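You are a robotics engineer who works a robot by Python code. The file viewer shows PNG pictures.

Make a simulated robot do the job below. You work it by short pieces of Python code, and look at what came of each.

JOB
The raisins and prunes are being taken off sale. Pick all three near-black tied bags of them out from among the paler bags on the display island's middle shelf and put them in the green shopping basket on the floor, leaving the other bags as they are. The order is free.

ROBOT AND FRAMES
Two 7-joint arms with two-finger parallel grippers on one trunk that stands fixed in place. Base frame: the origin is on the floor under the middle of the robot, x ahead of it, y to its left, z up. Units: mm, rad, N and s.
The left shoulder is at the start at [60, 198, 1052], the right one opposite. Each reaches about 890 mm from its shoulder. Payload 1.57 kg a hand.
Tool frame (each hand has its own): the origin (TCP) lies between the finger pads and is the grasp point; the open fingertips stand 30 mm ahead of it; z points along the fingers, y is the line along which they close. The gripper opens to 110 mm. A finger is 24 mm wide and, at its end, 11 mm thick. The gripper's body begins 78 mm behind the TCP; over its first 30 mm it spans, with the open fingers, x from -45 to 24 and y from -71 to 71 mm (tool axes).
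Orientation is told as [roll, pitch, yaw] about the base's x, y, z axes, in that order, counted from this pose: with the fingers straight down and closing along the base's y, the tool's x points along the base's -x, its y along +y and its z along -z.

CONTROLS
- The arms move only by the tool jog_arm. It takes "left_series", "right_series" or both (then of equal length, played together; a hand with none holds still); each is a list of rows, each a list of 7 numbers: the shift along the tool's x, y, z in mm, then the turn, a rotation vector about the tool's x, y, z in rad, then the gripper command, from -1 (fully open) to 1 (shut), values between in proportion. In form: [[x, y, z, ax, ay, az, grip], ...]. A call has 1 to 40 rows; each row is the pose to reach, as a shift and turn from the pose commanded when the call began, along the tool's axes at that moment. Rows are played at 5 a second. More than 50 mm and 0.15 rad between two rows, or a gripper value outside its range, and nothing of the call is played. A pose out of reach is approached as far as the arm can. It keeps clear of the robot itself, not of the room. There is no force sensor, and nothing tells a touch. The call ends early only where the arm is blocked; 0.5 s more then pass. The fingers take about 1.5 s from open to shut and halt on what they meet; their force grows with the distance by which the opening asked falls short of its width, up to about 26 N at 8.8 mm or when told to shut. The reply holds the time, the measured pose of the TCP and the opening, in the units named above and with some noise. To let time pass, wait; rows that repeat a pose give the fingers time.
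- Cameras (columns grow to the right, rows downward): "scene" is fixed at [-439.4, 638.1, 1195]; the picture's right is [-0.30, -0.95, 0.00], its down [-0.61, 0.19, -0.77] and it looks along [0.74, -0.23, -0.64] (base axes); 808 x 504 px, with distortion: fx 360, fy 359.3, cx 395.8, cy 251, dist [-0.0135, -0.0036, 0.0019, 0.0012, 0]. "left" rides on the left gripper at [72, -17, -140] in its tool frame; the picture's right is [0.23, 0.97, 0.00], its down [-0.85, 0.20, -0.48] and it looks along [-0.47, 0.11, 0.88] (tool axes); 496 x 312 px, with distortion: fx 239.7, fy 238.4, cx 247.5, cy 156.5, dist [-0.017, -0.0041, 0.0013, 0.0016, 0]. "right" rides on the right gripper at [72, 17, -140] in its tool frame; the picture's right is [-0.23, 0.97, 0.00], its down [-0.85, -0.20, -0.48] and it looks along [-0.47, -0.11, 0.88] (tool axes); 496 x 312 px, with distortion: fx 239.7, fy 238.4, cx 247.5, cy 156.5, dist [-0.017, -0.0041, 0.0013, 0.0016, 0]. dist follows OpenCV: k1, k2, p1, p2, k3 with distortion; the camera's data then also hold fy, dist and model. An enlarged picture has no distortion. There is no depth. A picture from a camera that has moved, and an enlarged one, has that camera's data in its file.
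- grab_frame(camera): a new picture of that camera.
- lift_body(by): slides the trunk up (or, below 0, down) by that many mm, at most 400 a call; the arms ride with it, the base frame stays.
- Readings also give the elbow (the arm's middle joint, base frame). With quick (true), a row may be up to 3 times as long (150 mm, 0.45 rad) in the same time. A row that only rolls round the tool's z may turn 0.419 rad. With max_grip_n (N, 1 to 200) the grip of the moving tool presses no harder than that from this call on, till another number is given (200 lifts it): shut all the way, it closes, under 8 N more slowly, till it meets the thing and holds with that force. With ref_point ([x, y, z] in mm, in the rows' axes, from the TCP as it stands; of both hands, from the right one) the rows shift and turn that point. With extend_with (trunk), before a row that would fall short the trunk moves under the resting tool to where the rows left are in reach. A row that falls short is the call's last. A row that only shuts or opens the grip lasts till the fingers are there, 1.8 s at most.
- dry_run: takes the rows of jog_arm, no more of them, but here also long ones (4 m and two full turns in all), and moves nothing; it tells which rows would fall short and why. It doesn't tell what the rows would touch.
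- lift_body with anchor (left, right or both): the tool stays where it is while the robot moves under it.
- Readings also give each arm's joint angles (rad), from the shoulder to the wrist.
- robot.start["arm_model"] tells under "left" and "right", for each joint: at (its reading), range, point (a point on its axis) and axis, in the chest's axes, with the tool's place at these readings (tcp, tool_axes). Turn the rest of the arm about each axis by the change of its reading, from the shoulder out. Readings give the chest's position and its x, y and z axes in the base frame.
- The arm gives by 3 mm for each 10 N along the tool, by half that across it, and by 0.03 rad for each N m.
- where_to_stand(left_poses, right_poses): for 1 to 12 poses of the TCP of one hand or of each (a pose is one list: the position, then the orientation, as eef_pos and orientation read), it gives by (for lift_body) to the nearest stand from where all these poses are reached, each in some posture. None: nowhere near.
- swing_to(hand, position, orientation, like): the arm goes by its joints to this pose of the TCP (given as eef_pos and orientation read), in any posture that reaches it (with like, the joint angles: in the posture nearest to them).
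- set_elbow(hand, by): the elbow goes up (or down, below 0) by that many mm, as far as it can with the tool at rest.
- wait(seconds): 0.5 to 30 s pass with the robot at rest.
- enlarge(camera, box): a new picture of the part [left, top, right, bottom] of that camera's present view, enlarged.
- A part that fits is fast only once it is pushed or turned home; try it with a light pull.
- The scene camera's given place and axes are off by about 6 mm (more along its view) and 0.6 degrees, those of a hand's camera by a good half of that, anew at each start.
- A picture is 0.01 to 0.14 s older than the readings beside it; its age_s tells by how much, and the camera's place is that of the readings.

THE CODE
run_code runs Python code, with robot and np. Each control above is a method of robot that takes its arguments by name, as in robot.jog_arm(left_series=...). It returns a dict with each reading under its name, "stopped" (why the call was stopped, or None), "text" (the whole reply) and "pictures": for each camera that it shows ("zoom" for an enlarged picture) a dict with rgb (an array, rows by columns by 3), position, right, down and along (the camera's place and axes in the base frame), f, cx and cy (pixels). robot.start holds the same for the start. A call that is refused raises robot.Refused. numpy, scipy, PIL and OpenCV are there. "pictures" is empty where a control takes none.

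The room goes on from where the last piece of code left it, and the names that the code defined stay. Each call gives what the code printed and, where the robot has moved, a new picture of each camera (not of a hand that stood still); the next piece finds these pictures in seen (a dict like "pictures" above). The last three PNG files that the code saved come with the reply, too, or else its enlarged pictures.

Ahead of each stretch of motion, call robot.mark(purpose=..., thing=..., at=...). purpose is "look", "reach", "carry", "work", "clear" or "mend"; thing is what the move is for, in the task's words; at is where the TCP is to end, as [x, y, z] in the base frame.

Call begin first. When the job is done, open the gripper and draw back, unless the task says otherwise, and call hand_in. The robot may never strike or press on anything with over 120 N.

Request:
begin()

```text
The code runs in /workdir/runs/start0.
clock: 0.0
left_eef_pos: [380.2, 480.5, 919.1]
left_orientation: [-0.003, 0.002, 0.0]
left_opening: 109.9
left_joint angles: [0.583, 0.108, -0.035, 1.878, -0.339, 0.976, -0.454]
left_elbow: [119.7, 337.5, 1326.1]
right_eef_pos: [461.2, 5.7, 910.6]
right_orientation: [-0.001, 0.003, 0.001]
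right_opening: 109.8
right_joint angles: [-0.506, 0.578, 0.009, 1.784, -0.37, 0.991, 0.75]
right_elbow: [232.8, -191.3, 1309.0]
trunk travel left (down, up): [-500.0, 90.0]
chest position: [1.1, 2.1, 1051.3]
chest axes: [[1.0, -0.0004, -0.0014], [0.0004, 1.0, -0.0011], [0.0014, 0.0011, 1.0]]
at 0 s; pictures: scene, right, left
```

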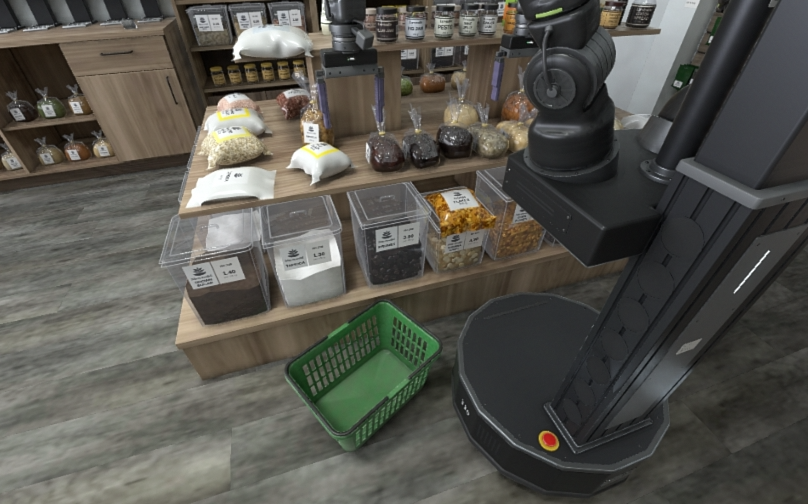

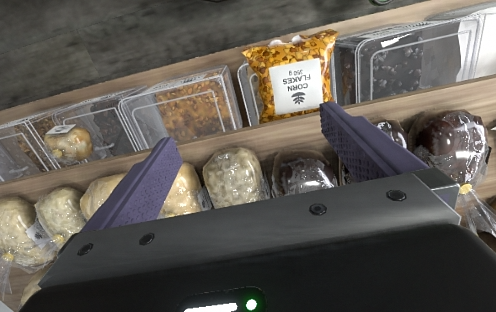

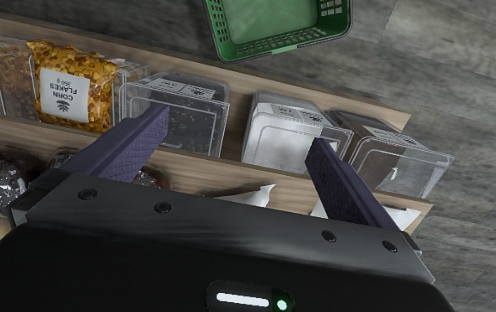

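```python
import json
print(robot.start.keys())
print(robot.start['text'])
print(json.dumps(robot.start['arm_model'],default=lambda o:o.tolist()))
for k,v in robot.start['pictures'].items():
    print(k,{a:b for a,b in v.items() if a!='rgb'})
r=robot.enlarge(camera='scene',box=[340,70,540,195])
print({a:b for a,b in r['pictures']['zoom'].items() if a!='rgb'})
r=robot.enlarge(camera='scene',box=[250,270,500,470])
r=robot.enlarge(camera='scene',box=[170,0,600,270])
```

```text
dict_keys(['stopped', 'text', 'clock', 'left_eef_pos', 'left_orientation', 'left_opening', 'left_joint angles', 'left_elbow', 'right_eef_pos', 'right_orientation', 'right_opening', 'right_joint angles', 'right_elbow', 'trunk travel left (down, up)', 'chest position', 'chest axes', 'pictures', 'arm_model'])
clock: 0.0
left_eef_pos: [380.2, 480.5, 919.1]
left_orientation: [-0.003, 0.002, 0.0]
left_opening: 109.9
left_joint angles: [0.583, 0.108, -0.035, 1.878, -0.339, 0.976, -0.454]
left_elbow: [119.7, 337.5, 1326.1]
right_eef_pos: [461.2, 5.7, 910.6]
right_orientation: [-0.001, 0.003, 0.001]
right_opening: 109.8
right_joint angles: [-0.506, 0.578, 0.009, 1.784, -0.37, 0.991, 0.75]
right_elbow: [232.8, -191.3, 1309.0]
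trunk travel left (down, up): [-500.0, 90.0]
chest position: [1.1, 2.1, 1051.3]
chest axes: [[1.0, -0.0004, -0.0014], [0.0004, 1.0, -0.0011], [0.0014, 0.0011, 1.0]]
{"left": {"at": [0.58364, 0.10821, -0.03578, 1.8771, -0.33929, 0.97494, -0.45326], "range": [[-2.25147, 2.25147], [-1.46608, 2.05949], [-2.56563, 2.56563], [0.03491, 2.56563], [-2.86234, 2.86234], [-1.41372, 1.41372], [-3.00197, 3.00197]], "point": [[58.7, 142.5, -150.1], [58.5, 197.3, 0.5], [66.7, 233.8, 85.0], [115.1, 337.4, 271.3], [206.8, 395.4, 239.6], [376.6, 478.1, 112.1], [376.7, 478.2, 42.1]], "axis": [[-0.0013, 0.3419, 0.9398], [-0.5507, 0.7842, -0.286], [-0.0888, -0.3958, -0.914], [-0.58, 0.7666, -0.2756], [-0.7453, -0.3628, 0.5594], [-0.4375, 0.8992, 0.0003], [-0.0019, -0.0013, 1.0]], "slides": [false, false, false, false, false, false, false], "tcp": [377.1, 478.4, -130.9], "tool_axes": [[-1.0, 0.0005, -0.0019], [0.0005, 1.0, 0.0013], [0.0019, 0.0013, -1.0]]}, "right": {"at": [-0.50615, 0.57735, 0.00855, 1.78285, -0.37036, 0.99117, 0.75102], "range": [[-2.25147, 2.25147], [-1.46608, 2.05949], [-2.56563, 2.56563], [0.03491, 2.56563], [-2.86234, 2.86234], [-1.41372, 1.41372], [-3.00197, 3.00197]], "point": [[58.7, -144.4, -150.4], [58.5, -199.6, 0.1], [102.5, -203.2, 81.3], [231.5, -191.0, 257.4], [319.5, -126.8, 227.0], [459.0, 3.4, 102.7], [459.2, 3.5, 32.7]], "axis": [[0.0013, 0.3439, -0.939], [-0.4852, 0.8213, 0.3001], [0.4761, -0.0398, 0.8785], [-0.4915, 0.8164, 0.3033], [0.6127, 0.5716, -0.5458], [-0.6822, 0.7312, 0.0], [0.0017, 0.0016, -1.0]], "slides": [false, false, false, false, false, false, false], "tcp": [459.5, 3.8, -140.3], "tool_axes": [[-1.0, 0.0003, -0.0017], [0.0003, 1.0, 0.0016], [0.0017, 0.0016, -1.0]]}}
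scene {'position': array([-439.4,  638.1, 1195. ]), 'right': array([-0.2988, -0.9543,  0.    ]), 'down': array([-0.6063,  0.1899, -0.7722]), 'along': array([ 0.7369, -0.2307, -0.6354]), 'f': 360.0, 'cx': 395.8, 'cy': 251.0, 'fy': 359.3, 'dist': array([-0.0135, -0.0036,  0.0019,  0.0012,  0.    ]), 'model': 'radial', 'age_s': 0.11}
right {'position': array([ 391.8,   21.9, 1051. ]), 'right': array([ 0.2262,  0.9741, -0.0014]), 'down': array([ 0.8567, -0.1983,  0.4761]), 'along': array([ 0.4635, -0.1089, -0.8793]), 'f': 239.7, 'cx': 247.5, 'cy': 156.5, 'fy': 238.4, 'dist': array([-0.017 , -0.0041,  0.0013,  0.0016,  0.    ]), 'model': 'radial', 'age_s': 0.027}
left {'position': array([ 307.9,  464.3, 1059. ]), 'right': array([-2.257e-01,  9.741e-01,  6.000e-04]), 'down': array([0.8558, 0.198 , 0.478 ]), 'along': array([ 0.4655,  0.1085, -0.8783]), 'f': 239.7, 'cx': 247.5, 'cy': 156.5, 'fy': 238.4, 'dist': array([-0.017 , -0.0041,  0.0013,  0.0016,  0.    ]), 'model': 'radial', 'age_s': 0.016}
{'position': array([-439.4,  638.1, 1195. ]), 'right': array([-0.2988, -0.9543,  0.    ]), 'down': array([-0.6063,  0.1899, -0.7722]), 'along': array([ 0.7369, -0.2307, -0.6354]), 'f': 1438.1, 'cx': 226.5, 'cy': 730.9, 'age_s': 0.11}
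at 0 s; pictures: 002_zoom.png, 003_zoom.png, 004_zoom.png
```

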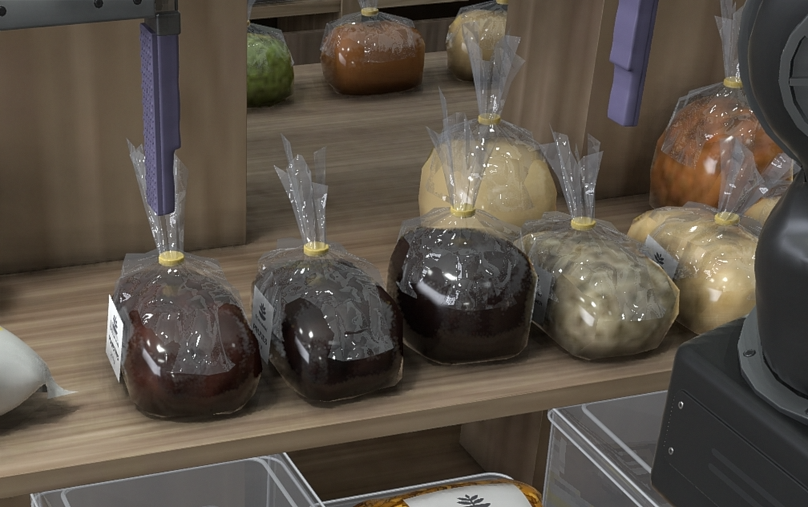

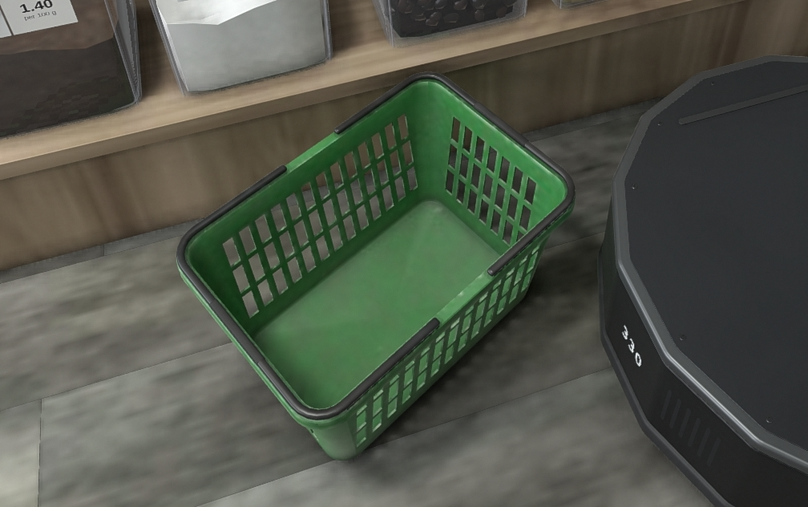

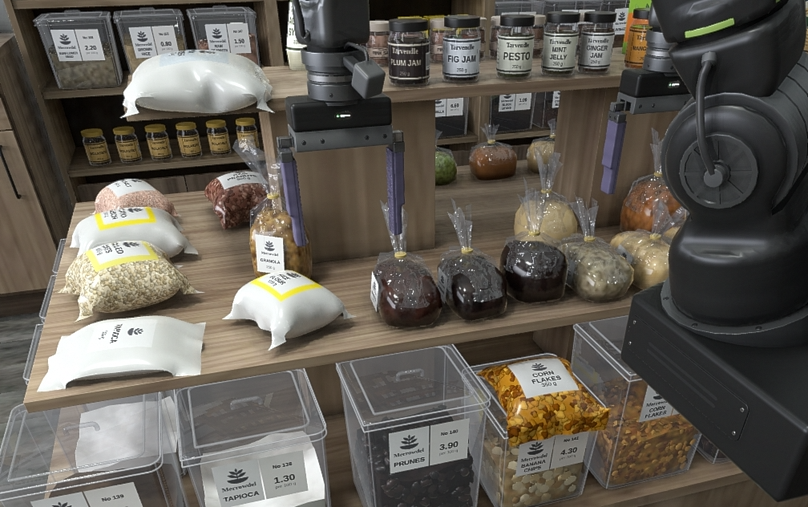

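```python
import cv2
from PIL import Image
S=robot.start['pictures']
r=robot.enlarge(camera='right',box=[250,90,496,245])
zr=r['pictures']['zoom']
r=robot.enlarge(camera='left',box=[0,110,200,235])
zl=r['pictures']['zoom']
r=robot.enlarge(camera='scene',box=[215,70,350,155])
```

```text
at 0 s; pictures: 005_zoom.png, 006_zoom.png, 007_zoom.png
```

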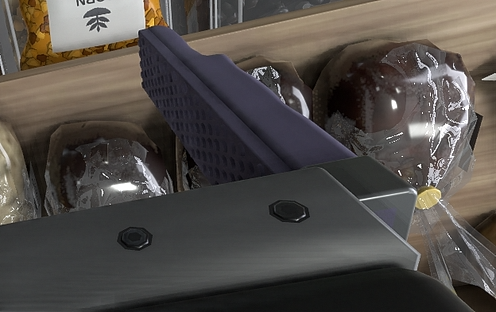

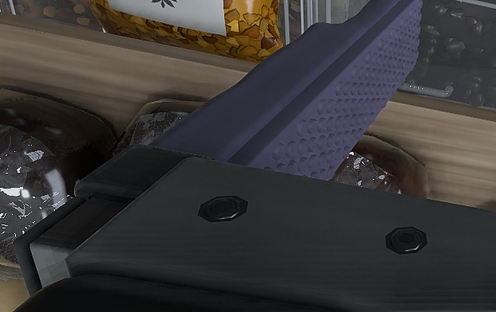

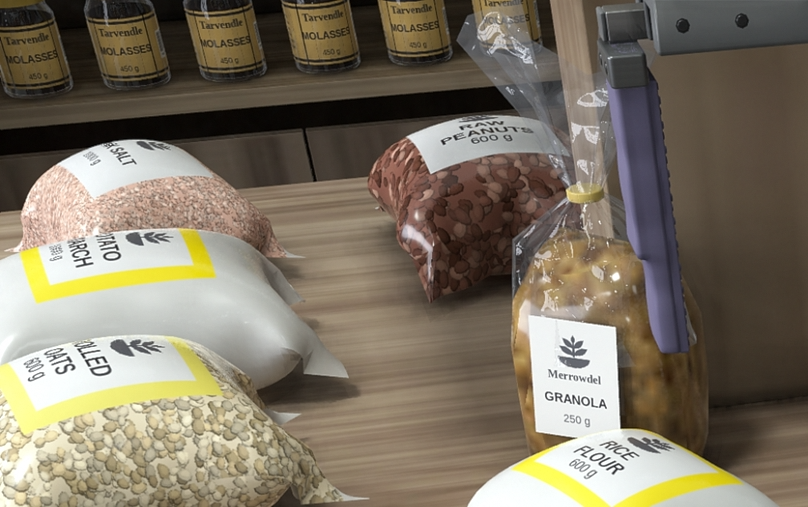

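```python
from scipy.spatial.transform import Rotation as Rot
np.set_printoptions(precision=1,suppress=True)
def K(c): return np.array([[c['f'],0,c['cx']],[0,c.get('fy',c['f']),c['cy']],[0,0,1.]])
def ray(c,uv):
    d=np.array(c.get('dist',np.zeros(5)),float)
    n=cv2.undistortPoints(np.array([[uv]],float),K(c),d)[0,0]
    v=n[0]*np.array(c['right'])+n[1]*np.array(c['down'])+np.array(c['along'])
    return np.array(c['position'],float),v/np.linalg.norm(v)
def proj(c,P):
    P=np.atleast_2d(np.array(P,float))-c['position']
    Q=np.stack([P@c['right'],P@c['down'],P@c['along']],1)
    d=np.array(c.get('dist',np.zeros(5)),float)
    return cv2.projectPoints(Q,np.zeros(3),np.zeros(3),K(c),d)[0][:,0]
def tri(*obs):
    A=np.zeros((3,3));b=np.zeros(3)
    rs=[ray(c,uv) for c,uv in obs]
    for o,v in rs:
        M=np.eye(3)-np.outer(v,v);A+=M;b+=M@o
    p=np.linalg.solve(A,b)
    return p,[round(float(np.linalg.norm(np.cross(p-o,v))),1) for o,v in rs]
def onz(c,uv,z):
    o,v=ray(c,uv);return o+v*(z-o[2])/v[2]
def onx(c,uv,x):
    o,v=ray(c,uv);return o+v*(x-o[0])/v[0]
zs=robot.enlarge(camera='scene',box=[340,70,540,195])['pictures']['zoom']
zb=robot.enlarge(camera='scene',box=[250,270,500,470])['pictures']['zoom']
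zw=robot.enlarge(camera='scene',box=[170,0,600,270])['pictures']['zoom']
print('tie A',tri((zs,(171,258)),(zr,(428,197))))
print('shelf corner',tri((zw,(26,404)),(S['left'],(432,204))))
print('basket corner', tri((zb,(425,76)),(S['left'],(224,60))))
print('low corner', tri((S['scene'],(176,343)),(S['left'],(411,114))))
for uv in [(345,458),(530,295)]: print(onz(zb,uv,0))
print(onz(S['scene'],(202,380),0))
for k in S: Image.fromarray(S[k]['rgb']).resize((S[k]['rgb'].shape[1]*2,S[k]['rgb'].shape[0]*2),Image.LANCZOS).save(f'{k}2.png')
```

```text
tie A (array([706.2, 326. , 729.8]), [4.3, 4.3])
shelf corner (array([568.2, 974. , 620.9]), [2.2, 2.2])
basket corner (array([415. , 415.6, 241.6]), [3.3, 3.3])
low corner (array([ 443. , 1104.4,  230.9]), [2.5, 2.5])
[ 47.8 631.5   0. ]
[182.8 335.2   0. ]
[ 450.3 1102.7    0. ]
at 0 s; pictures: scene2.png, right2.png, left2.png
```

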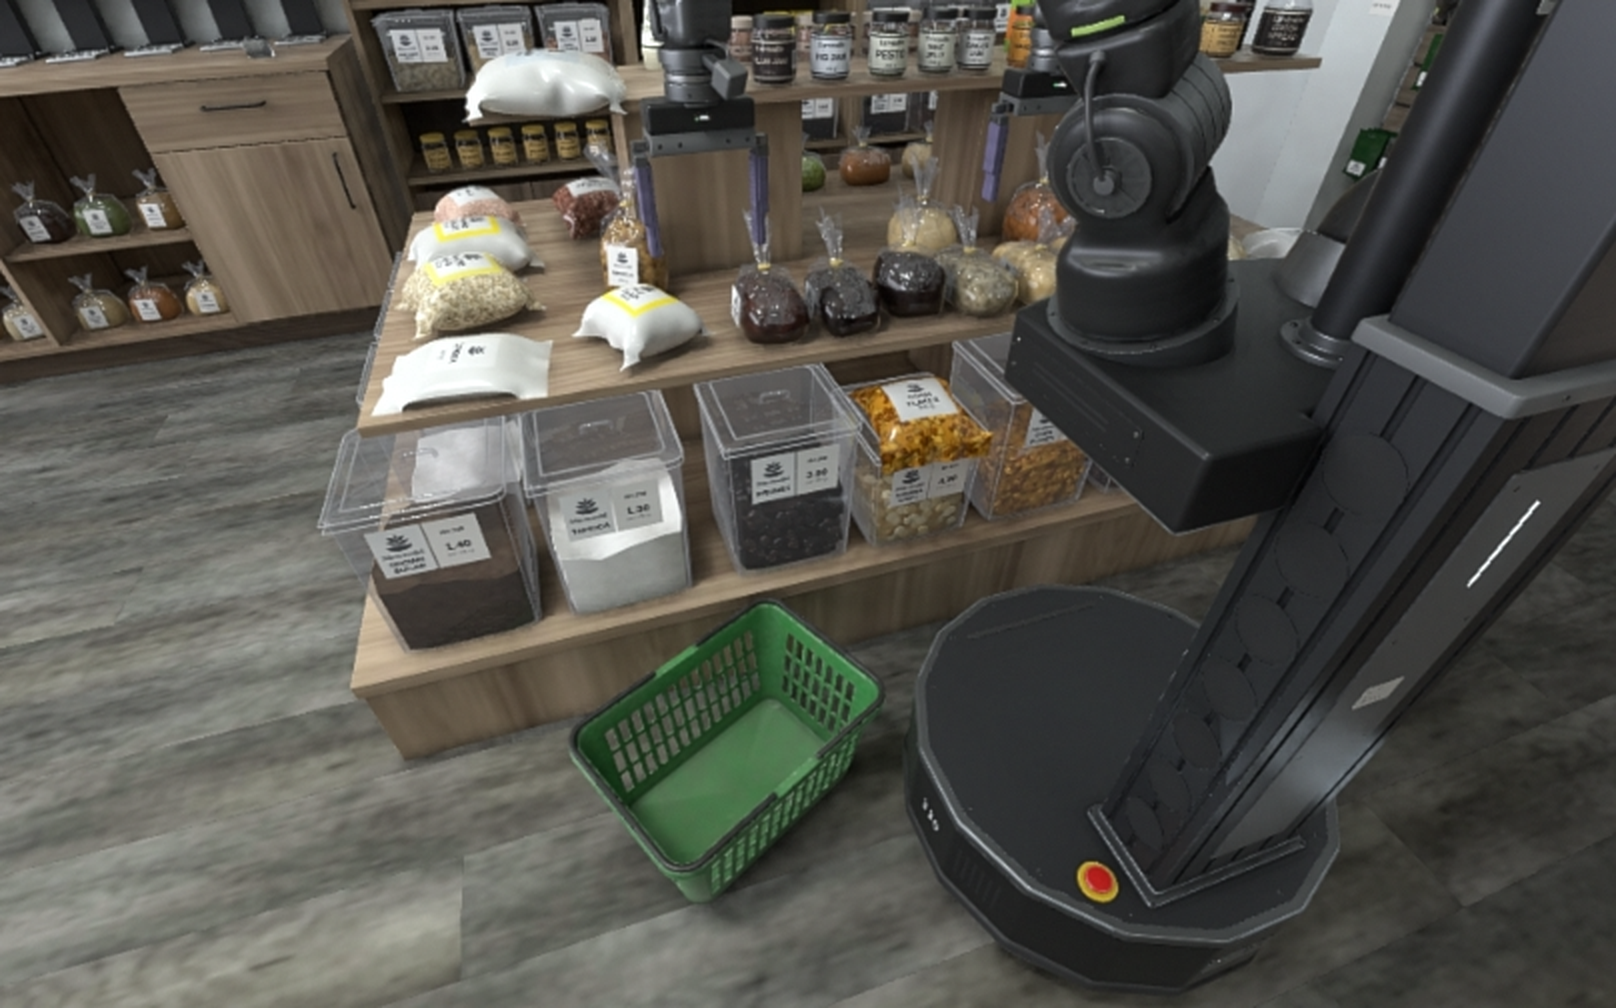

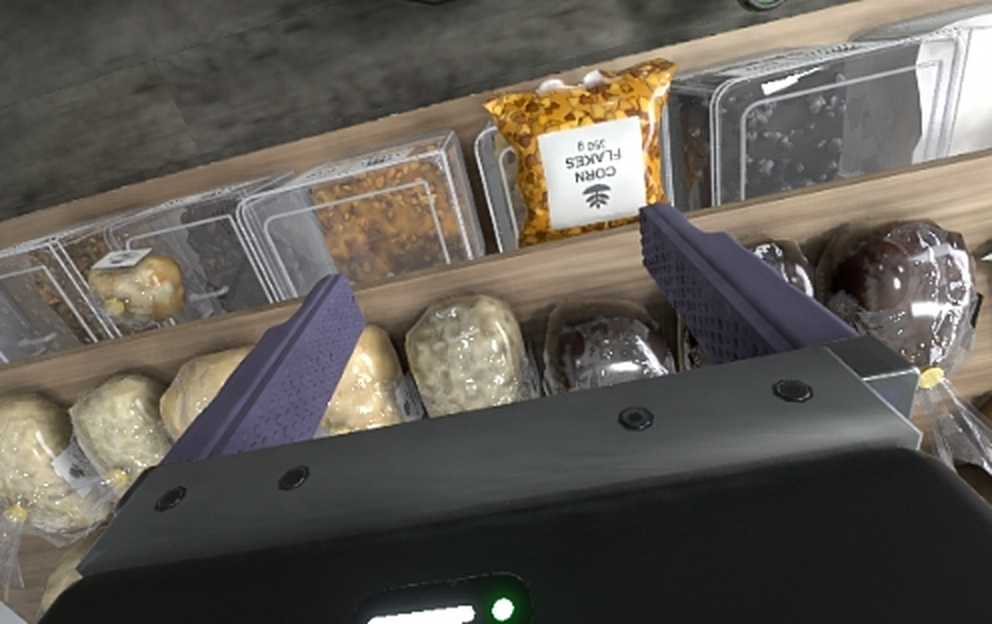

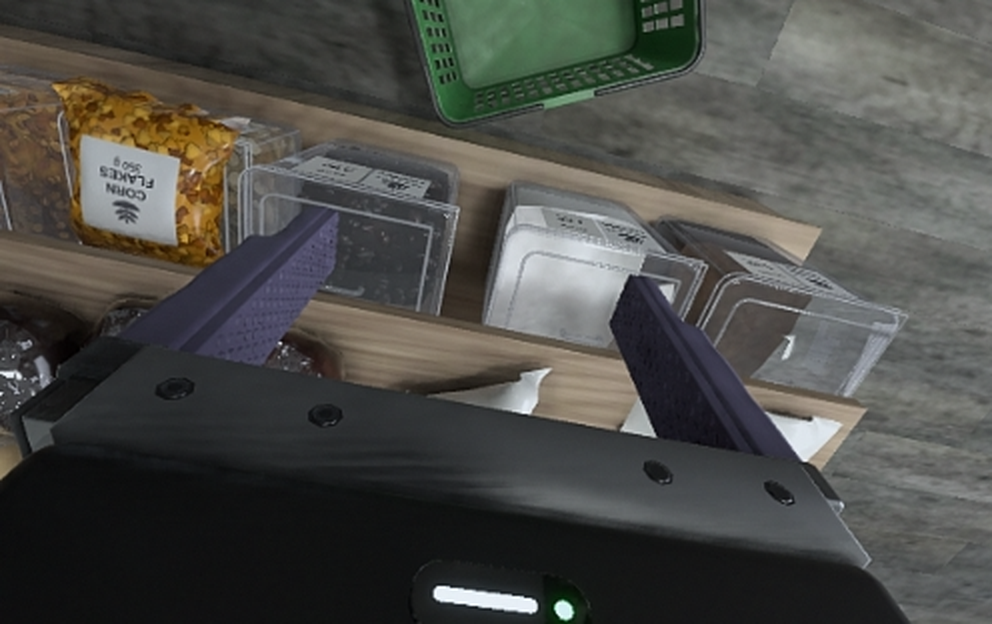

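```python
sc=S['scene']
print('edge scene',[onz(zw,uv,621) for uv in [(26,404),(350,350),(620,312)]])
print('edge right',[onz(S['right'],(u/2,v/2),621) for u,v in [(0,372),(450,272),(990,157)]])
print('edge left',[onz(S['left'],(u/2,v/2),621) for u,v in [(0,240),(450,330),(862,408)]])
for n,uv in dict(A=(171,258),B=(316,249),C=(462,211),D=(583,223),E=(727,218),back=(489,120)).items():
    print(n,[onz(zs,uv,z) for z in (715,730,745)])
print('tufts', onx(zs,(140,142),706), onx(zs,(283,137),680))
print('front bottoms',[onz(zs,uv,621) for uv in [(130,408),(180,420),(245,410),(290,395),(325,407),(400,385),(410,355),(470,366),(527,355),(580,358),(660,350)]])
print('panel bottom',[onz(zs,uv,621) for uv in [(0,273),(245,245),(600,198)]])
print('top shelf',[ (x,onx(zw,(435,96),x)) for x in (750,800,850,900)])
print('basket rim',[onz(zb,uv,240) for uv in [(425,74),(574,195),(320,417),(181,255)]])
print('basket floor',[onz(zb,uv,5) for uv in [(432,200),(250,340)]])
print('basket rim left',[onz(S['left'],(u/2,v/2),240) for u,v in [(448,124),(700,62)]])
print('bins',tri((sc,(695/2,384/2)),(S['left'],(459/2,208/2))))
```

```text
edge scene [array([571.6, 976.2, 621. ]), array([588.1, 456.4, 621. ]), array([578.2, -74.7, 621. ])]
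edge right [array([ 565.6, -593.4,  621. ]), array([564. , -63.8, 621. ]), array([562.7, 429.6, 621. ])]
edge left [array([569.2,  23.7, 621. ]), array([570.9, 476.5, 621. ]), array([567. , 968.3, 621. ])]
A [array([753.2, 315.6, 715. ]), array([715.9, 325.7, 730. ]), array([678.7, 335.7, 745. ])]
B [array([734.9, 187.3, 715. ]), array([698.3, 201.4, 730. ]), array([661.6, 215.5, 745. ])]
C [array([782.9,  24.2, 715. ]), array([744.7,  43.4, 730. ]), array([706.5,  62.5, 745. ])]
D [array([721.2, -69.1, 715. ]), array([685., -47., 730.]), array([648.7, -24.9, 745. ])]
E [array([ 692.8, -202.6,  715. ]), array([ 657.4, -176.4,  730. ]), array([ 622.1, -150.1,  745. ])]
back [array([1028.4, -120.2,  715. ]), array([982.5, -96.5, 730. ]), array([936.7, -72.8, 745. ])]
tufts [706.  351.4 830.6] [680.  240.4 831.8]
front bottoms [array([670.2, 378.1, 621. ]), array([636. , 342.9, 621. ]), array([636.9, 284.4, 621. ]), array([652.2, 238. , 621. ]), array([621.6, 216.6, 621. ]), array([641.4, 138.3, 621. ]), array([695.5, 105.7, 621. ]), array([657.9,  62.8, 621. ]), array([663.4,   3. , 621. ]), array([643.1, -40.6, 621. ]), array([ 636.2, -119.5,  621. ])]
panel bottom [array([1000.3,  430.5,  621. ]), array([998.2, 167.3, 621. ]), array([1013.4, -264. ,  621. ])]
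top shelf [(750, array([750. , 249.6, 978.5])), (800, array([800. , 233.2, 969.4])), (850, array([850. , 216.9, 960.3])), (900, array([900. , 200.6, 951.2]))]
basket rim [array([420.7, 417.5, 240. ]), array([167.6, 295.2, 240. ]), array([ -3.8, 649.1, 240. ]), array([228.6, 771.1, 240. ])]
basket floor [array([374.4, 424.9,   5. ]), array([232.3, 723.8,   5. ])]
basket rim left [array([420.5, 413.3, 240. ]), array([245.1, 770.1, 240. ])]
bins (array([421.6, 483.7, 692.5]), [22.9, 22.9])
at 0 s; pictures: none, as the robot has not moved
```

```python
from scipy.interpolate import CubicSpline, PchipInterpolator
R0=np.diag([-1.,1,-1])
def Rof(o): return Rot.from_euler('xyz',o).as_matrix()@R0
def ori(tilt,yaw): return [0,-np.radians(tilt),np.radians(yaw)]
def gcmd(op): return float(np.clip(1-2*op/110,-1,1))
cmd={'left':dict(p=np.array([380.2,480.5,919.1]),o=np.array([0.,0,0]),g=-1.),
     'right':dict(p=np.array([461.2,5.7,910.6]),o=np.array([0.,0,0]),g=-1.)}
def path(hand,wps,vmax=45,n=None,acc=0.25,start=None):
    """wps: (pos, orientation, grip); smooth curve, eased ends; returns poses"""
    c=start or cmd[hand]
    X=np.array([np.r_[c['p'],c['o'],c['g']]]+[np.r_[p,o,g] for p,o,g in wps],float)
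    d=np.maximum(np.linalg.norm(np.diff(X[:,:3],axis=0),axis=1),np.linalg.norm(np.diff(X[:,3:6],axis=0),axis=1)*330)
    s=np.r_[0,np.cumsum(np.maximum(d,1e-3))]
    f=PchipInterpolator(s,X)
    ss=np.linspace(0,s[-1],600);Y=f(ss)
    L=np.r_[0,np.cumsum(np.maximum(np.linalg.norm(np.diff(Y[:,:3],axis=0),axis=1),np.linalg.norm(np.diff(Y[:,3:6],axis=0),axis=1)*350)+1e-6)]
    if n is None: n=int(np.ceil(L[-1]/vmax))+3
    t=np.linspace(0,1,1001);a=min(0.5,3./n)
    v=np.minimum(1,np.minimum(t,1-t)/a);v=0.5-0.5*np.cos(np.pi*v)
    u=np.cumsum(v);u=(u-u[0])/(u[-1]-u[0])
    return f(np.interp(np.interp(np.arange(1,n+1)/n,t,u)*L[-1],L,ss))
def rows(hand,P,start=None):
    c=start or cmd[hand];R=Rof(c['o'])
    return [[*map(float,R.T@(x[:3]-c['p'])),*map(float,Rot.from_matrix(R.T@Rof(x[3:6])).as_rotvec()),float(np.clip(x[6],-1,1))] for x in P]
def show(r):
    print('stopped:',r['stopped']);print(r['text'])
def play(left=None,right=None,**kw):
    a={}
    if left is not None:a['left_series']=rows('left',left)
    if right is not None:a['right_series']=rows('right',right)
    r=robot.jog_arm(**a,**kw)
    for h,P in (('left',left),('right',right)):
        if P is not None: cmd[h]=dict(p=np.array(P[-1][:3]),o=np.array(P[-1][3:6]),g=float(P[-1][6]))
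    show(r);return r
picks=[[706,326,755,*ori(22,5)],[698,201,755,*ori(22,0)],[725,55,760,*ori(22,-8)]]
bc=np.array([206,532.]);bl=np.array([-0.444,0.896]);bs=np.array([0.896,0.444])
places=[[*(bc+a*bl+b*bs),135,*ori(15,26)] for a,b in [(112,15),(-112,15),(0,0)]]
f=lambda L:[[float(v) for v in x] for x in L]
print(robot.where_to_stand(left_poses=f(picks))['text'])
print(robot.where_to_stand(left_poses=f(places))['text'])
print(robot.where_to_stand(left_poses=f(picks+places))['text'])
PL=path('left',[([630,326,900],ori(22,5),-1)])
print(len(PL));print(robot.dry_run(left_series=rows('left',np.vstack([PL,[[706,326,755,*ori(22,5),-1]]])))['text'])
print('cornflakes',tri((S['right'],(298,97)),(S['left'],(63,105))))
```

```text
by: -100.0
by: -400.0
by: None
10
every row is in reach
cornflakes (array([545. ,  96.9, 541.1]), [1.6, 1.6])
at 0 s; pictures: scene
```

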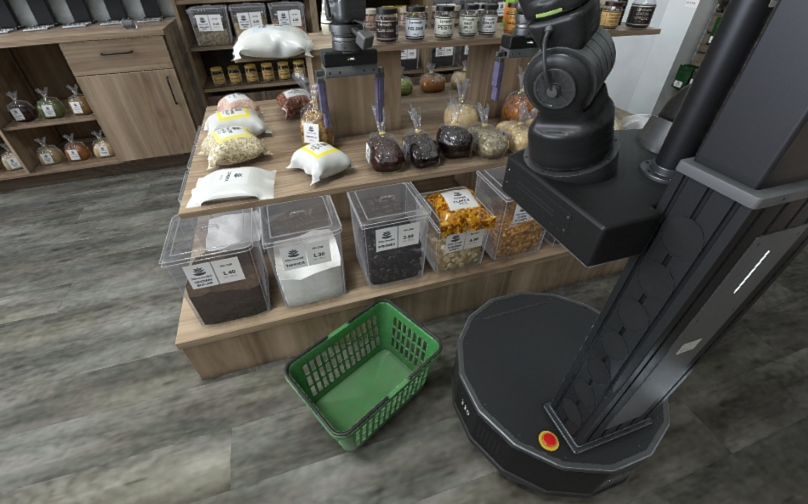

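```python
from scipy.optimize import least_squares
AM=robot.start['arm_model']
def fk(h,q,cz=1051.3):
    m=AM[h];R=np.eye(3);t=np.zeros(3);pts=[]
    for i in range(7):
        a=np.array(m['axis'][i]);p=np.array(m['point'][i])
        pts.append(R@p+t)
        Ri=Rot.from_rotvec(a/np.linalg.norm(a)*(q[i]-m['at'][i])).as_matrix()
        t=R@(p-Ri@p)+t;R=R@Ri
    off=np.array([2,2,cz])
    return R@np.array(m['tcp'])+t+off,R@np.array(m['tool_axes']).T,np.array(pts)+off
def ik(h,p,o,cz,q0,marg=0.05):
    rg=np.array(AM[h]['range']);Rt=Rof(o)
    def res(q):
        P,R,_=fk(h,q,cz);return np.r_[P-p,200*Rot.from_matrix(Rt.T@R).as_rotvec(),0.3*(q-q0)]
    s=least_squares(res,np.clip(q0,rg[:,0]+marg+1e-3,rg[:,1]-marg-1e-3),bounds=(rg[:,0]+marg,rg[:,1]-marg),max_nfev=60)
    return s.x,np.linalg.norm(s.fun[:6])
q0=np.array(robot.start['left_joint angles'])
np.set_printoptions(precision=2,suppress=True)
for by in (-200,-300,-400):
    for x in places:
        q,e=ik('left',np.array(x[:3]),x[3:],1051+by,q0);print(by,np.round(x[:3]),q,round(e,1),fk('left',q,1051+by)[2][3].round())
for x in places: print(robot.where_to_stand(left_poses=f([x]))['text'])
```

```text
-200 [170. 639. 135.] [ 1.62  1.8   0.41  0.59 -0.22  0.32 -1.2 ] 0.0 [ 62. 439. 654.]
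-200 [269. 438. 135.] [ 1.09  1.64 -0.1   1.35 -0.23 -0.37 -0.41] 0.0 [199. 435. 705.]
-200 [206. 532. 135.] [ 1.47  1.62  0.13  1.16 -0.58 -0.14 -0.5 ] 0.0 [ 96. 468. 700.]
-300 [170. 639. 135.] [ 1.7   1.36  0.35  1.25 -0.45  0.13 -0.85] 0.0 [ 34. 499. 677.]
-300 [269. 438. 135.] [ 1.01  1.31 -0.13  1.78 -0.19 -0.47 -0.41] 0.0 [220. 461. 703.]
-300 [206. 532. 135.] [ 1.38  1.26  0.02  1.62 -0.5  -0.27 -0.44] 0.0 [120. 500. 705.]
-400 [170. 639. 135.] [ 1.72  1.03  0.35  1.59 -0.43  0.1  -0.78] 0.0 [ 30. 507. 679.]
-400 [269. 438. 135.] [ 0.94  1.   -0.15  2.1  -0.18 -0.47 -0.4 ] 0.0 [220. 460. 703.]
-400 [206. 532. 135.] [ 1.35  0.94  0.    1.94 -0.49 -0.26 -0.42] 0.0 [120. 499. 705.]
by: -400.0
by: -300.0
by: -300.0
at 0 s; pictures: scene
```

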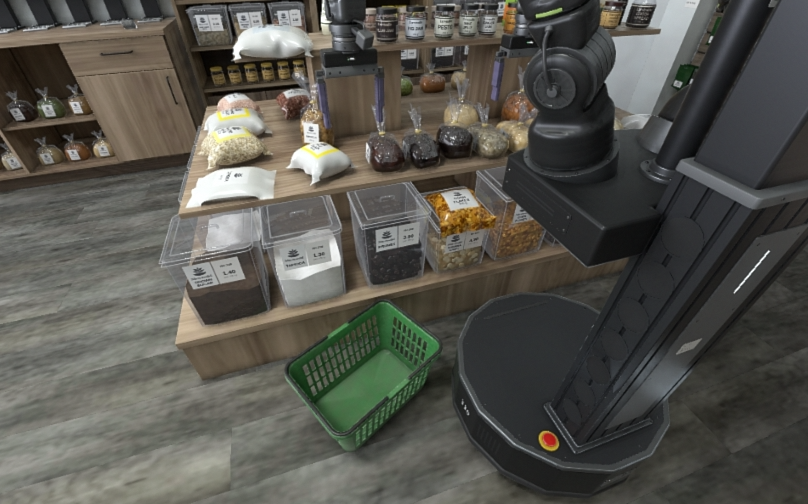

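```python
for tl in (22,30,38,45):
    pk=[[706,326,755,*ori(tl,5)],[698,201,755,*ori(tl,0)],[725,55,760,*ori(tl,-8)]]
    print(tl,robot.where_to_stand(left_poses=f(pk))['text'],robot.where_to_stand(left_poses=f(pk+places))['text'])
    for by in (-300,-400):
        x=pk[2];q,e=ik('left',np.array(x[:3])+[0,0,30],x[3:],1051+by,q0);print('  ',by,q,round(e,1),fk('left',q,1051+by)[2][3].round())
```

```text
22 by: -100.0 by: None
   -300 [-0.47  1.02 -0.43  0.49 -0.    1.36  0.08] 2.7 [317. 139. 916.]
   -400 [-0.54  0.89 -0.48  0.49 -0.    1.36  0.07] 33.2 [292. 145. 850.]
30 by: -100.0 by: -300.0
   -300 [-0.29  0.8   0.15  0.89 -0.58  1.1   0.31] 0.0 [294. 194. 956.]
   -400 [-0.52  0.93 -0.48  0.42 -0.    1.36  0.08] 9.6 [299. 142. 842.]
38 by: -100.0 by: -300.0
   -300 [-0.29  0.67  0.11  1.15 -0.65  0.85  0.42] 0.0 [268. 212. 981.]
   -400 [-0.36  0.74  0.14  0.75 -0.59  1.16  0.28] 0.0 [278. 187. 872.]
45 by: 0.0 by: -300.0
   -300 [-0.27  0.59  0.13  1.33 -0.81  0.67  0.58] 0.0 [253. 225. 993.]
   -400 [-0.32  0.61  0.17  1.03 -0.69  0.93  0.4 ] 0.0 [253. 212. 894.]
at 0 s; pictures: scene
```

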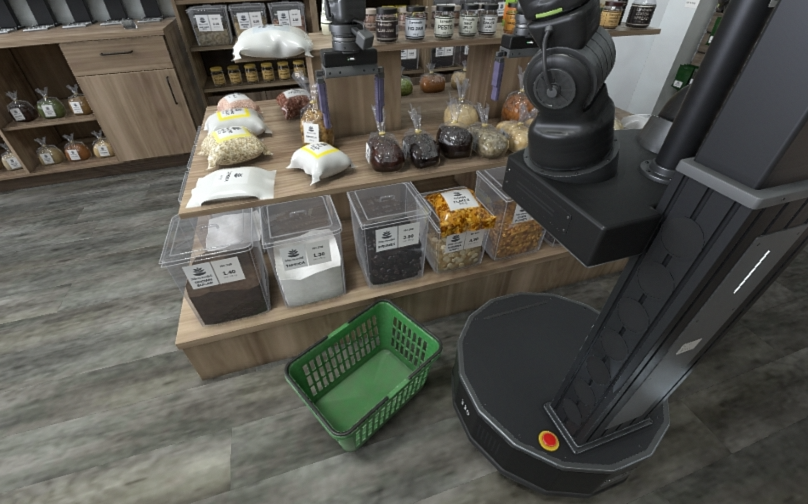

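```python
np.set_printoptions(precision=1,suppress=True)
PL=path('left',[([632,322,890],ori(25,5),-1)],n=11)
PR=path('right',[([380,-290,915],ori(0,0),-1)],n=11)
print(robot.dry_run(left_series=rows('left',PL),right_series=rows('right',PR))['text'])
robot.mark(purpose='reach',thing='first near-black tied bag',at=[632,322,890])
r=play(left=PL,right=PR)
```

```text
every row is in reach
stopped: None
clock: 3.4
left_eef_pos: [629.8, 319.9, 890.3]
left_orientation: [0.002, -0.436, 0.084]
left_opening: 109.9
left_joint angles: [0.168, 0.489, -0.016, 1.686, -0.553, 0.517, 0.25]
left_elbow: [235.1, 315.1, 1281.8]
right_eef_pos: [383.0, -290.9, 914.7]
right_orientation: [-0.001, 0.003, 0.001]
right_opening: 109.8
right_joint angles: [-0.093, 0.005, -0.248, 2.22, -0.443, 0.911, 0.119]
right_elbow: [94.0, -309.0, 1338.8]
left joints allow a turn about the tool's z of: [3.665, -3.84]
right joints allow a turn about the tool's z of: [2.793, -2.967]
trunk travel left (down, up): [-500.0, 90.0]
chest position: [1.5, -0.1, 1052.3]
chest axes: [[1.0, 0.0, -0.0015], [0.0, 1.0, -0.0001], [0.0015, 0.0001, 1.0]]
at 3 s; pictures: scene, right, left
```

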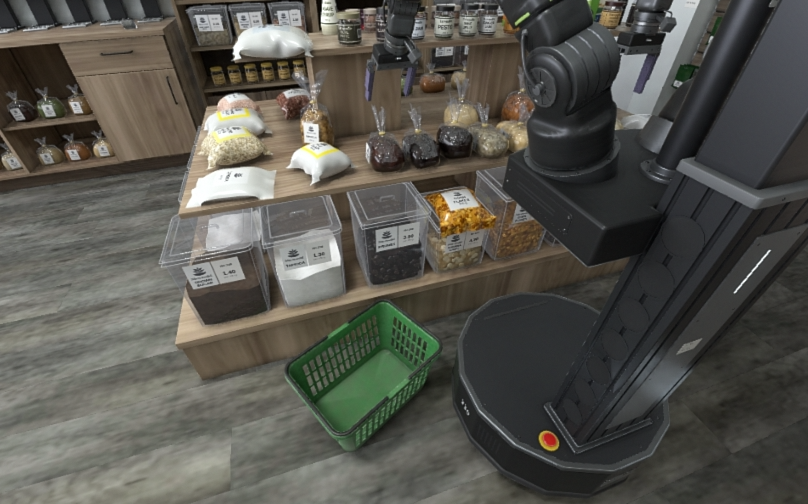

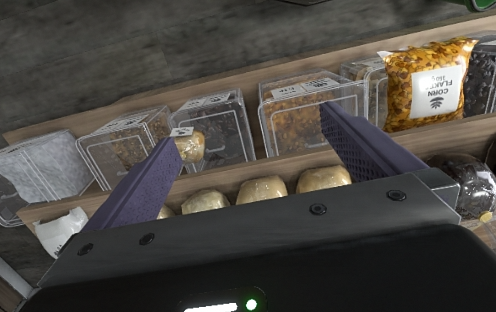

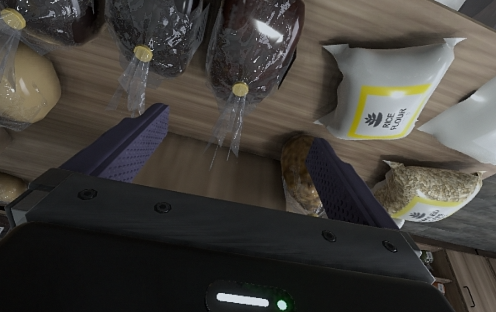

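```python
cmd['left']['p']=np.array(r['left_eef_pos']);cmd['right']['p']=np.array(r['right_eef_pos'])
L1=seen['left'];R1=seen['right']
def yel(c,uv,rad=9):
    im=c['rgb'].astype(float);u,v=map(int,uv)
    y0=max(0,v-rad);x0=max(0,u-rad)
    w=im[y0:v+rad+1,x0:u+rad+1];s=(w[...,0]+w[...,1])/2-w[...,2]
    m=s>0.6*s.max();yy,xx=np.nonzero(m);return (float(xx.mean()+x0),float(yy.mean()+y0))
a1=yel(L1,(240,89));b1=yel(L1,(143,53));c1=yel(L1,(12,18),12)
sa=yel(zs,(171,258),14);sb=yel(zs,(316,249),14);scc=yel(zs,(462,211),13)
ra=yel(zr,(428,197),16);rc=yel(R1,(486,217),6)
print(a1,b1,c1,sa,sb,scc,ra,rc)
print('A',tri((L1,a1),(zs,sa)),tri((L1,a1),(zr,ra)),tri((L1,a1),(zs,sa),(zr,ra)))
print('B',tri((L1,b1),(zs,sb)))
print('C',tri((L1,c1),(zs,scc)),tri((L1,c1),(R1,rc)),tri((L1,c1),(R1,rc),(zs,scc)))
z1=robot.enlarge(camera='left',box=[90,0,350,165])['pictures']['zoom']
z2=robot.enlarge(camera='scene',box=[350,95,480,177])['pictures']['zoom']
z3=robot.enlarge(camera='left',box=[0,0,220,138])['pictures']['zoom']
```

```text
(240.00689655172414, 88.37931034482759) (143.19526627218934, 51.905325443786985) (15.543478260869565, 17.538043478260867) (169.90134529147983, 258.0269058295964) (314.69473684210527, 248.8421052631579) (460.49152542372883, 210.77401129943502) (427.50581395348837, 197.31395348837208) (485.0470588235294, 216.4470588235294)
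A (array([705.3, 322.9, 730.8]), [6.9, 6.9]) (array([697.4, 316.6, 734.4]), [0.4, 0.4]) (array([704.5, 322.8, 729.9]), [6.2, 7.7, 2.4])
B (array([689.4, 200.8, 734. ]), [4.9, 4.9])
C (array([674.3,  79.6, 758.4]), [0.7, 0.7]) (array([685.9,  63.7, 741.9]), [0.8, 0.8]) (array([687.5,  67.2, 745.6]), [3.2, 5.8, 8.2])
at 3 s; pictures: 032_zoom.png, 033_zoom.png, 034_zoom.png
```

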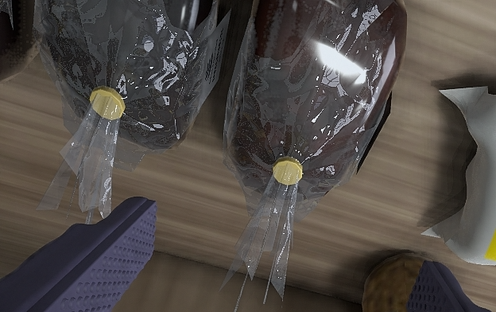

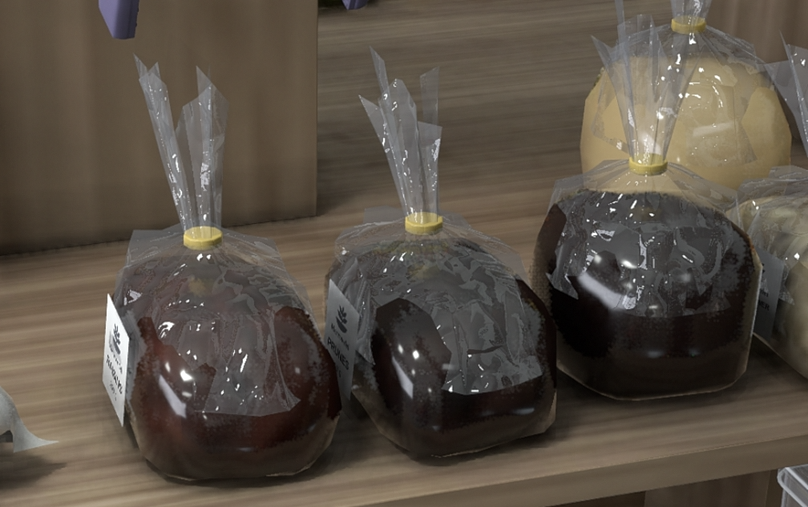

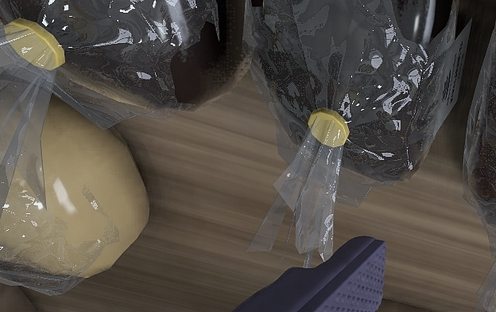

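```python
def adj(c,kind,x):
    # x: 6 params (shift, rotvec) in camera axes
    M=np.stack([c['right'],c['down'],c['along']],1)
    M2=M@Rot.from_rotvec(x[3:]).as_matrix()
    d=dict(c);d['position']=np.array(c['position'])+M@x[:3];d['right'],d['down'],d['along']=M2.T
    return d
OBS={'A':[('s',zs,sa),('r',zr,ra),('l',L1,a1)],
     'B':[('s',zs,sb),('l',L1,b1)],
     'C':[('s',zs,scc),('l',L1,c1),('r',R1,rc)],
     'corner':[('s',zw,(26,404)),('l',S['left'],(432,204))],
     'low':[('s',sc,(176,343.5)),('l',S['left'],(411,114))],
     'logo':[('r',S['right'],(298,98)),('l',S['left'],(63,105.5)),('r',R1,(436,102)),('s',zw,(527,366))],
     'rice':[('s',zw,(354,317)),('l',L1,(322,46))],
     'rice2':[('s',zw,(272,350)),('l',L1,(467,38)),('l',S['left'],(276,184))]}
def ba(OBS):
    names=list(OBS);P0=np.array([tri(*[(c,uv) for k,c,uv in OBS[n]])[0] for n in names])
    sig={'s':np.r_[4,4,7,[0.007]*3],'l':np.r_[2,2,3,[0.004]*3],'r':np.r_[2,2,3,[0.004]*3]}
    def un(x): return {k:x[6*i:6*i+6]*sig[k] for i,k in enumerate('slr')},x[18:].reshape(-1,3)
    def res(x):
        C,P=un(x);o=list(x[:18])
        for n,p in zip(names,P):
            for k,c,uv in OBS[n]:
                e=(proj(adj(c,k,C[k]),p)[0]-uv)/c['f']
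                o+=list(e/(0.002 if k=='s' else 0.005))
        return np.array(o)
    s=least_squares(res,np.r_[np.zeros(18),P0.ravel()],loss='soft_l1',f_scale=2)
    C,P=un(s.x);print('cost',s.cost,s.x[:18].round(1),np.abs(s.fun[18:]).max())
    return C,dict(zip(names,P))
CC,PP=ba(OBS)
for k,v in PP.items():print(k,v)
zbA=adj(zb,'s',CC['s']);lA=adj(S['left'],'l',CC['l'])
print('basket corner', tri((zbA,(425,76)),(lA,(224,60))))
print('rim',[onz(zbA,uv,240) for uv in [(425,74),(574,195),(320,417),(181,255)]])
print('floor',[onz(zbA,uv,5) for uv in [(432,200),(250,340)]])
```

```text
cost 17.53377435477806 [ 0.3  0.1 -0.9 -0.9  0.8  1.   0.   0.1  0.2  0.2  0.2 -0.2  0.1  0.4
  0.5 -0.4  0.   0.6] 5.728662917390609
A [701.9 318.4 730. ]
B [697.2 191.5 722.2]
C [687.7  62.7 741.7]
corner [565.1 969.3 621.6]
low [ 442.  1105.4  225.8]
logo [549.3  97.6 536.8]
rice [656.2 419.9 638.9]
rice2 [575.9 586.2 645.7]
basket corner (array([416.2, 411.7, 225.5]), [0.0, 0.0])
rim [array([407., 414., 240.]), array([153.9, 293.8, 240. ]), array([-13.4, 649. , 240. ]), array([219.8, 769. , 240. ])]
floor [array([360. , 422.5,   5. ]), array([221.7, 722.4,   5. ])]
at 3 s; pictures: none, as the robot has not moved
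```

```python
O2={k:v for k,v in OBS.items() if k not in('rice',)};O2['logo']=OBS['logo'][:3]
CC,PP=ba(O2)
for k,v in PP.items():print(k,v)
tgt=[693,317,759]
PL=path('left',[(tgt,ori(25,3),gcmd(72))],n=8)
robot.mark(purpose='reach',thing='first near-black tied bag',at=tgt)
r=play(left=PL)
z=robot.enlarge(camera='scene',box=[340,70,480,177])
```

```text
cost 5.086176485712328 [ 0.2  0.2 -0.1 -0.7  0.5  1.3  0.3  0.1  0.2  0.2  0.2  0.2 -0.2  0.2
  0.3 -0.3 -0.3  0.4] 1.2019886792635857
A [703.  319.4 728.3]
B [696.5 192.9 722.4]
C [687.7  63.  740.8]
corner [564.9 968.7 623.6]
low [ 442.3 1104.3  230.9]
logo [547.6  95.6 536.1]
rice2 [575.8 586.8 646.3]
stopped: None
clock: 5.2
left_eef_pos: [692.9, 317.6, 758.7]
left_orientation: [0.001, -0.435, 0.053]
left_opening: 72.6
left_joint angles: [0.23, 0.915, -0.021, 1.356, -0.555, 0.403, 0.199]
left_elbow: [319.5, 311.7, 1180.8]
right_eef_pos: [383.0, -290.7, 914.8]
right_orientation: [-0.001, 0.003, 0.001]
right_opening: 109.8
right_joint angles: [-0.093, 0.003, -0.248, 2.222, -0.443, 0.911, 0.119]
right_elbow: [94.0, -309.0, 1338.8]
left joints allow a turn about the tool's z of: [3.491, -3.84]
trunk travel left (down, up): [-500.0, 90.0]
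chest position: [1.8, -0.1, 1052.3]
chest axes: [[1.0, 0.0, -0.0018], [0.0, 1.0, -0.0001], [0.0018, 0.0001, 1.0]]
at 5 s; pictures: scene, left, 036_zoom.png
```

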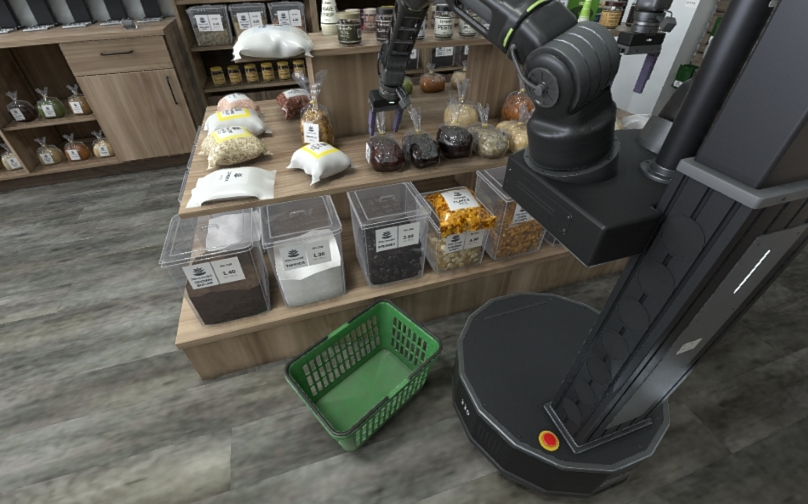

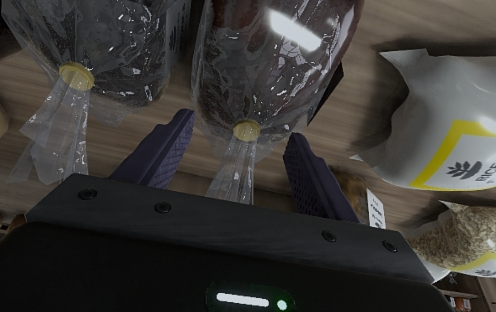

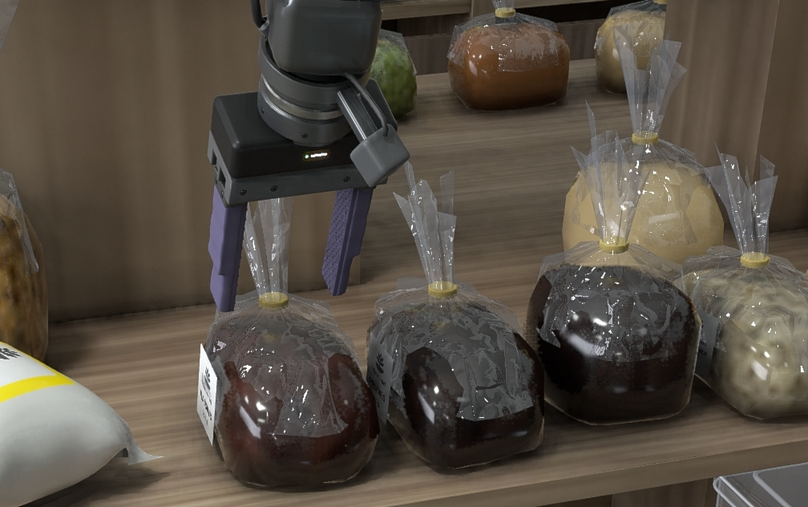

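```python
L2=seen['left']
a2=yel(L2,(246,131),14);b2=yel(L2,(76,76),18)
print(a2,b2)
O2['A']=OBS['A']+[('l',L2,a2)];O2['B']=OBS['B']+[('l',L2,b2)]
CC,PP=ba(O2)
for k,v in PP.items():print(k,v)
print(tri((L1,a1),(L2,a2)),tri((L1,b1),(L2,b2)))
Rt=Rof(r['left_orientation']);p=np.array(r['left_eef_pos'])
print('tie in tool',Rt.T@(PP['A']-p))
zz=z['pictures']['zoom']
tips=[p+Rt@np.array([x,y,30]) for y in (36,-36) for x in (-10,10)]
print(proj(adj(zz,'s',CC['s']),tips),proj(L2,tips))
```

```text
(246.2058823529412, 129.81283422459893) (77.50595238095238, 72.84821428571429)
cost 6.072226501031769 [ 0.2  0.2 -0.1 -0.7  0.5  1.4  0.4  0.   0.1  0.   0.1  0.  -0.3  0.4
  0.5 -0.4 -0.5  0.5] 1.267983167637846
A [703.9 318.3 728.2]
B [698.3 192.4 720.4]
C [688.2  62.3 740.3]
corner [564.6 968.4 624. ]
low [ 442.6 1104.5  230.9]
logo [548.3  94.8 535.6]
rice2 [575.7 586.8 646.4]
(array([698.7, 316.3, 733.6]), [0.4, 0.4]) (array([699.8, 190.1, 718.8]), [0.3, 0.3])
tie in tool [ 2.9  0.1 32.3]
[[223.  290.1]
 [231.4 310.8]
 [317.2 276.2]
 [326.1 296.5]] [[288.2 154.8]
 [296.3 132.4]
 [198.7 136. ]
 [202.4 111.7]]
at 5 s; pictures: none, as the robot has not moved
```

```python
o=ori(25,3)
PL=np.array([[694.5,317.3,756,*o,gcmd(50)],[694.5,317.3,756,*o,1]])
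robot.mark(purpose='reach',thing='first near-black tied bag',at=[694.5,317.3,756])
r=play(left=PL)
z=robot.enlarge(camera='scene',box=[340,70,480,177])
```

```text
stopped: None
clock: 6.6
left_eef_pos: [695.2, 318.7, 754.9]
left_orientation: [0.0, -0.432, 0.055]
left_opening: 23.1
left_joint angles: [0.234, 0.929, -0.017, 1.337, -0.552, 0.41, 0.192]
left_elbow: [320.8, 310.9, 1176.8]
right_eef_pos: [383.0, -290.8, 914.8]
right_orientation: [-0.001, 0.003, 0.001]
right_opening: 109.8
right_joint angles: [-0.093, 0.003, -0.248, 2.222, -0.443, 0.911, 0.119]
right_elbow: [94.0, -309.0, 1338.8]
left joints allow a turn about the tool's z of: [3.491, -3.84]
trunk travel left (down, up): [-500.0, 90.0]
chest position: [1.8, -0.1, 1052.3]
chest axes: [[1.0, 0.0, -0.0018], [0.0, 1.0, -0.0001], [0.0018, 0.0001, 1.0]]
at 7 s; pictures: scene, left, 039_zoom.png
```

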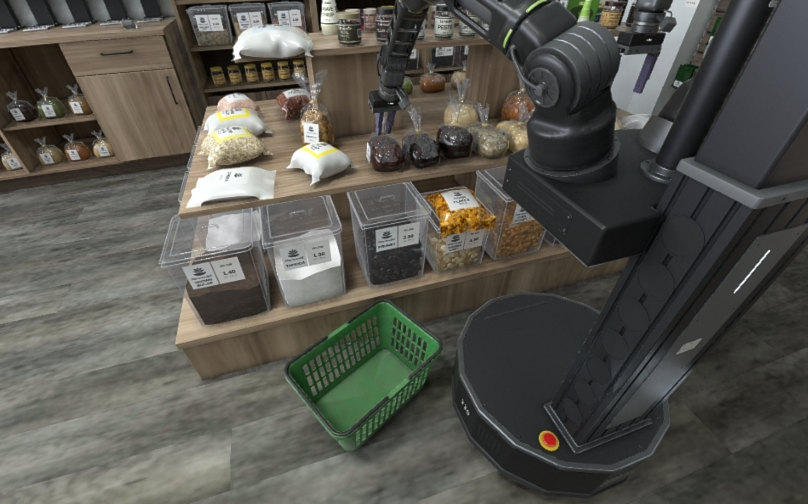

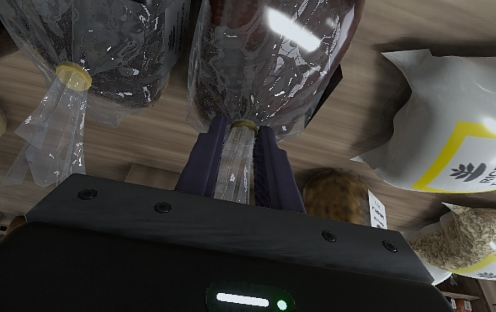

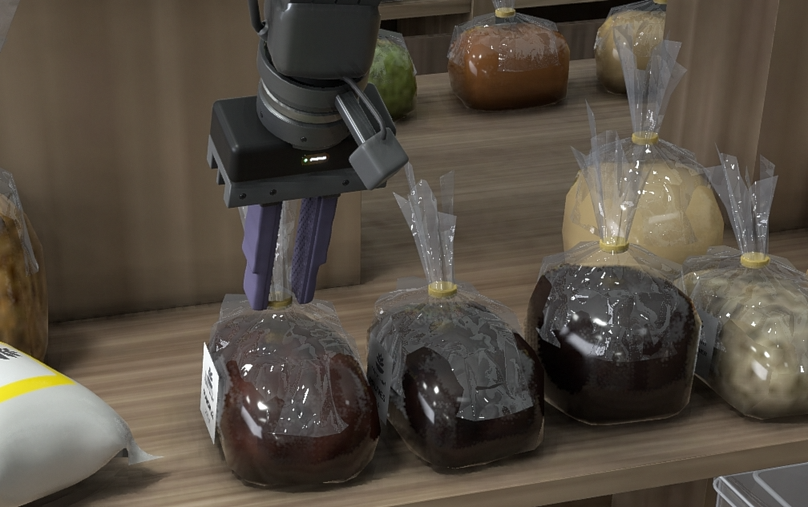

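```python
PL=path('left',[([691,319,785],o,1),([665,327,810],o,1)],n=6)
robot.mark(purpose='carry',thing='first near-black tied bag',at=[665,327,810])
r=play(left=PL)
z=robot.enlarge(camera='scene',box=[320,60,480,177])
```

```text
stopped: None
clock: 8.2
left_eef_pos: [666.2, 326.0, 810.7]
left_orientation: [0.0, -0.432, 0.052]
left_opening: 23.1
left_joint angles: [0.23, 0.733, -0.014, 1.513, -0.543, 0.429, 0.182]
left_elbow: [283.9, 320.6, 1224.4]
right_eef_pos: [383.2, -290.7, 914.8]
right_orientation: [-0.001, 0.003, 0.001]
right_opening: 109.8
right_joint angles: [-0.093, 0.003, -0.248, 2.222, -0.443, 0.911, 0.119]
right_elbow: [94.0, -309.0, 1338.8]
left joints allow a turn about the tool's z of: [3.491, -4.014]
trunk travel left (down, up): [-500.0, 90.0]
chest position: [1.9, 0.0, 1052.3]
chest axes: [[1.0, 0.0, -0.0019], [0.0, 1.0, -0.0002], [0.0019, 0.0002, 1.0]]
at 8 s; pictures: scene, left, 042_zoom.png
```

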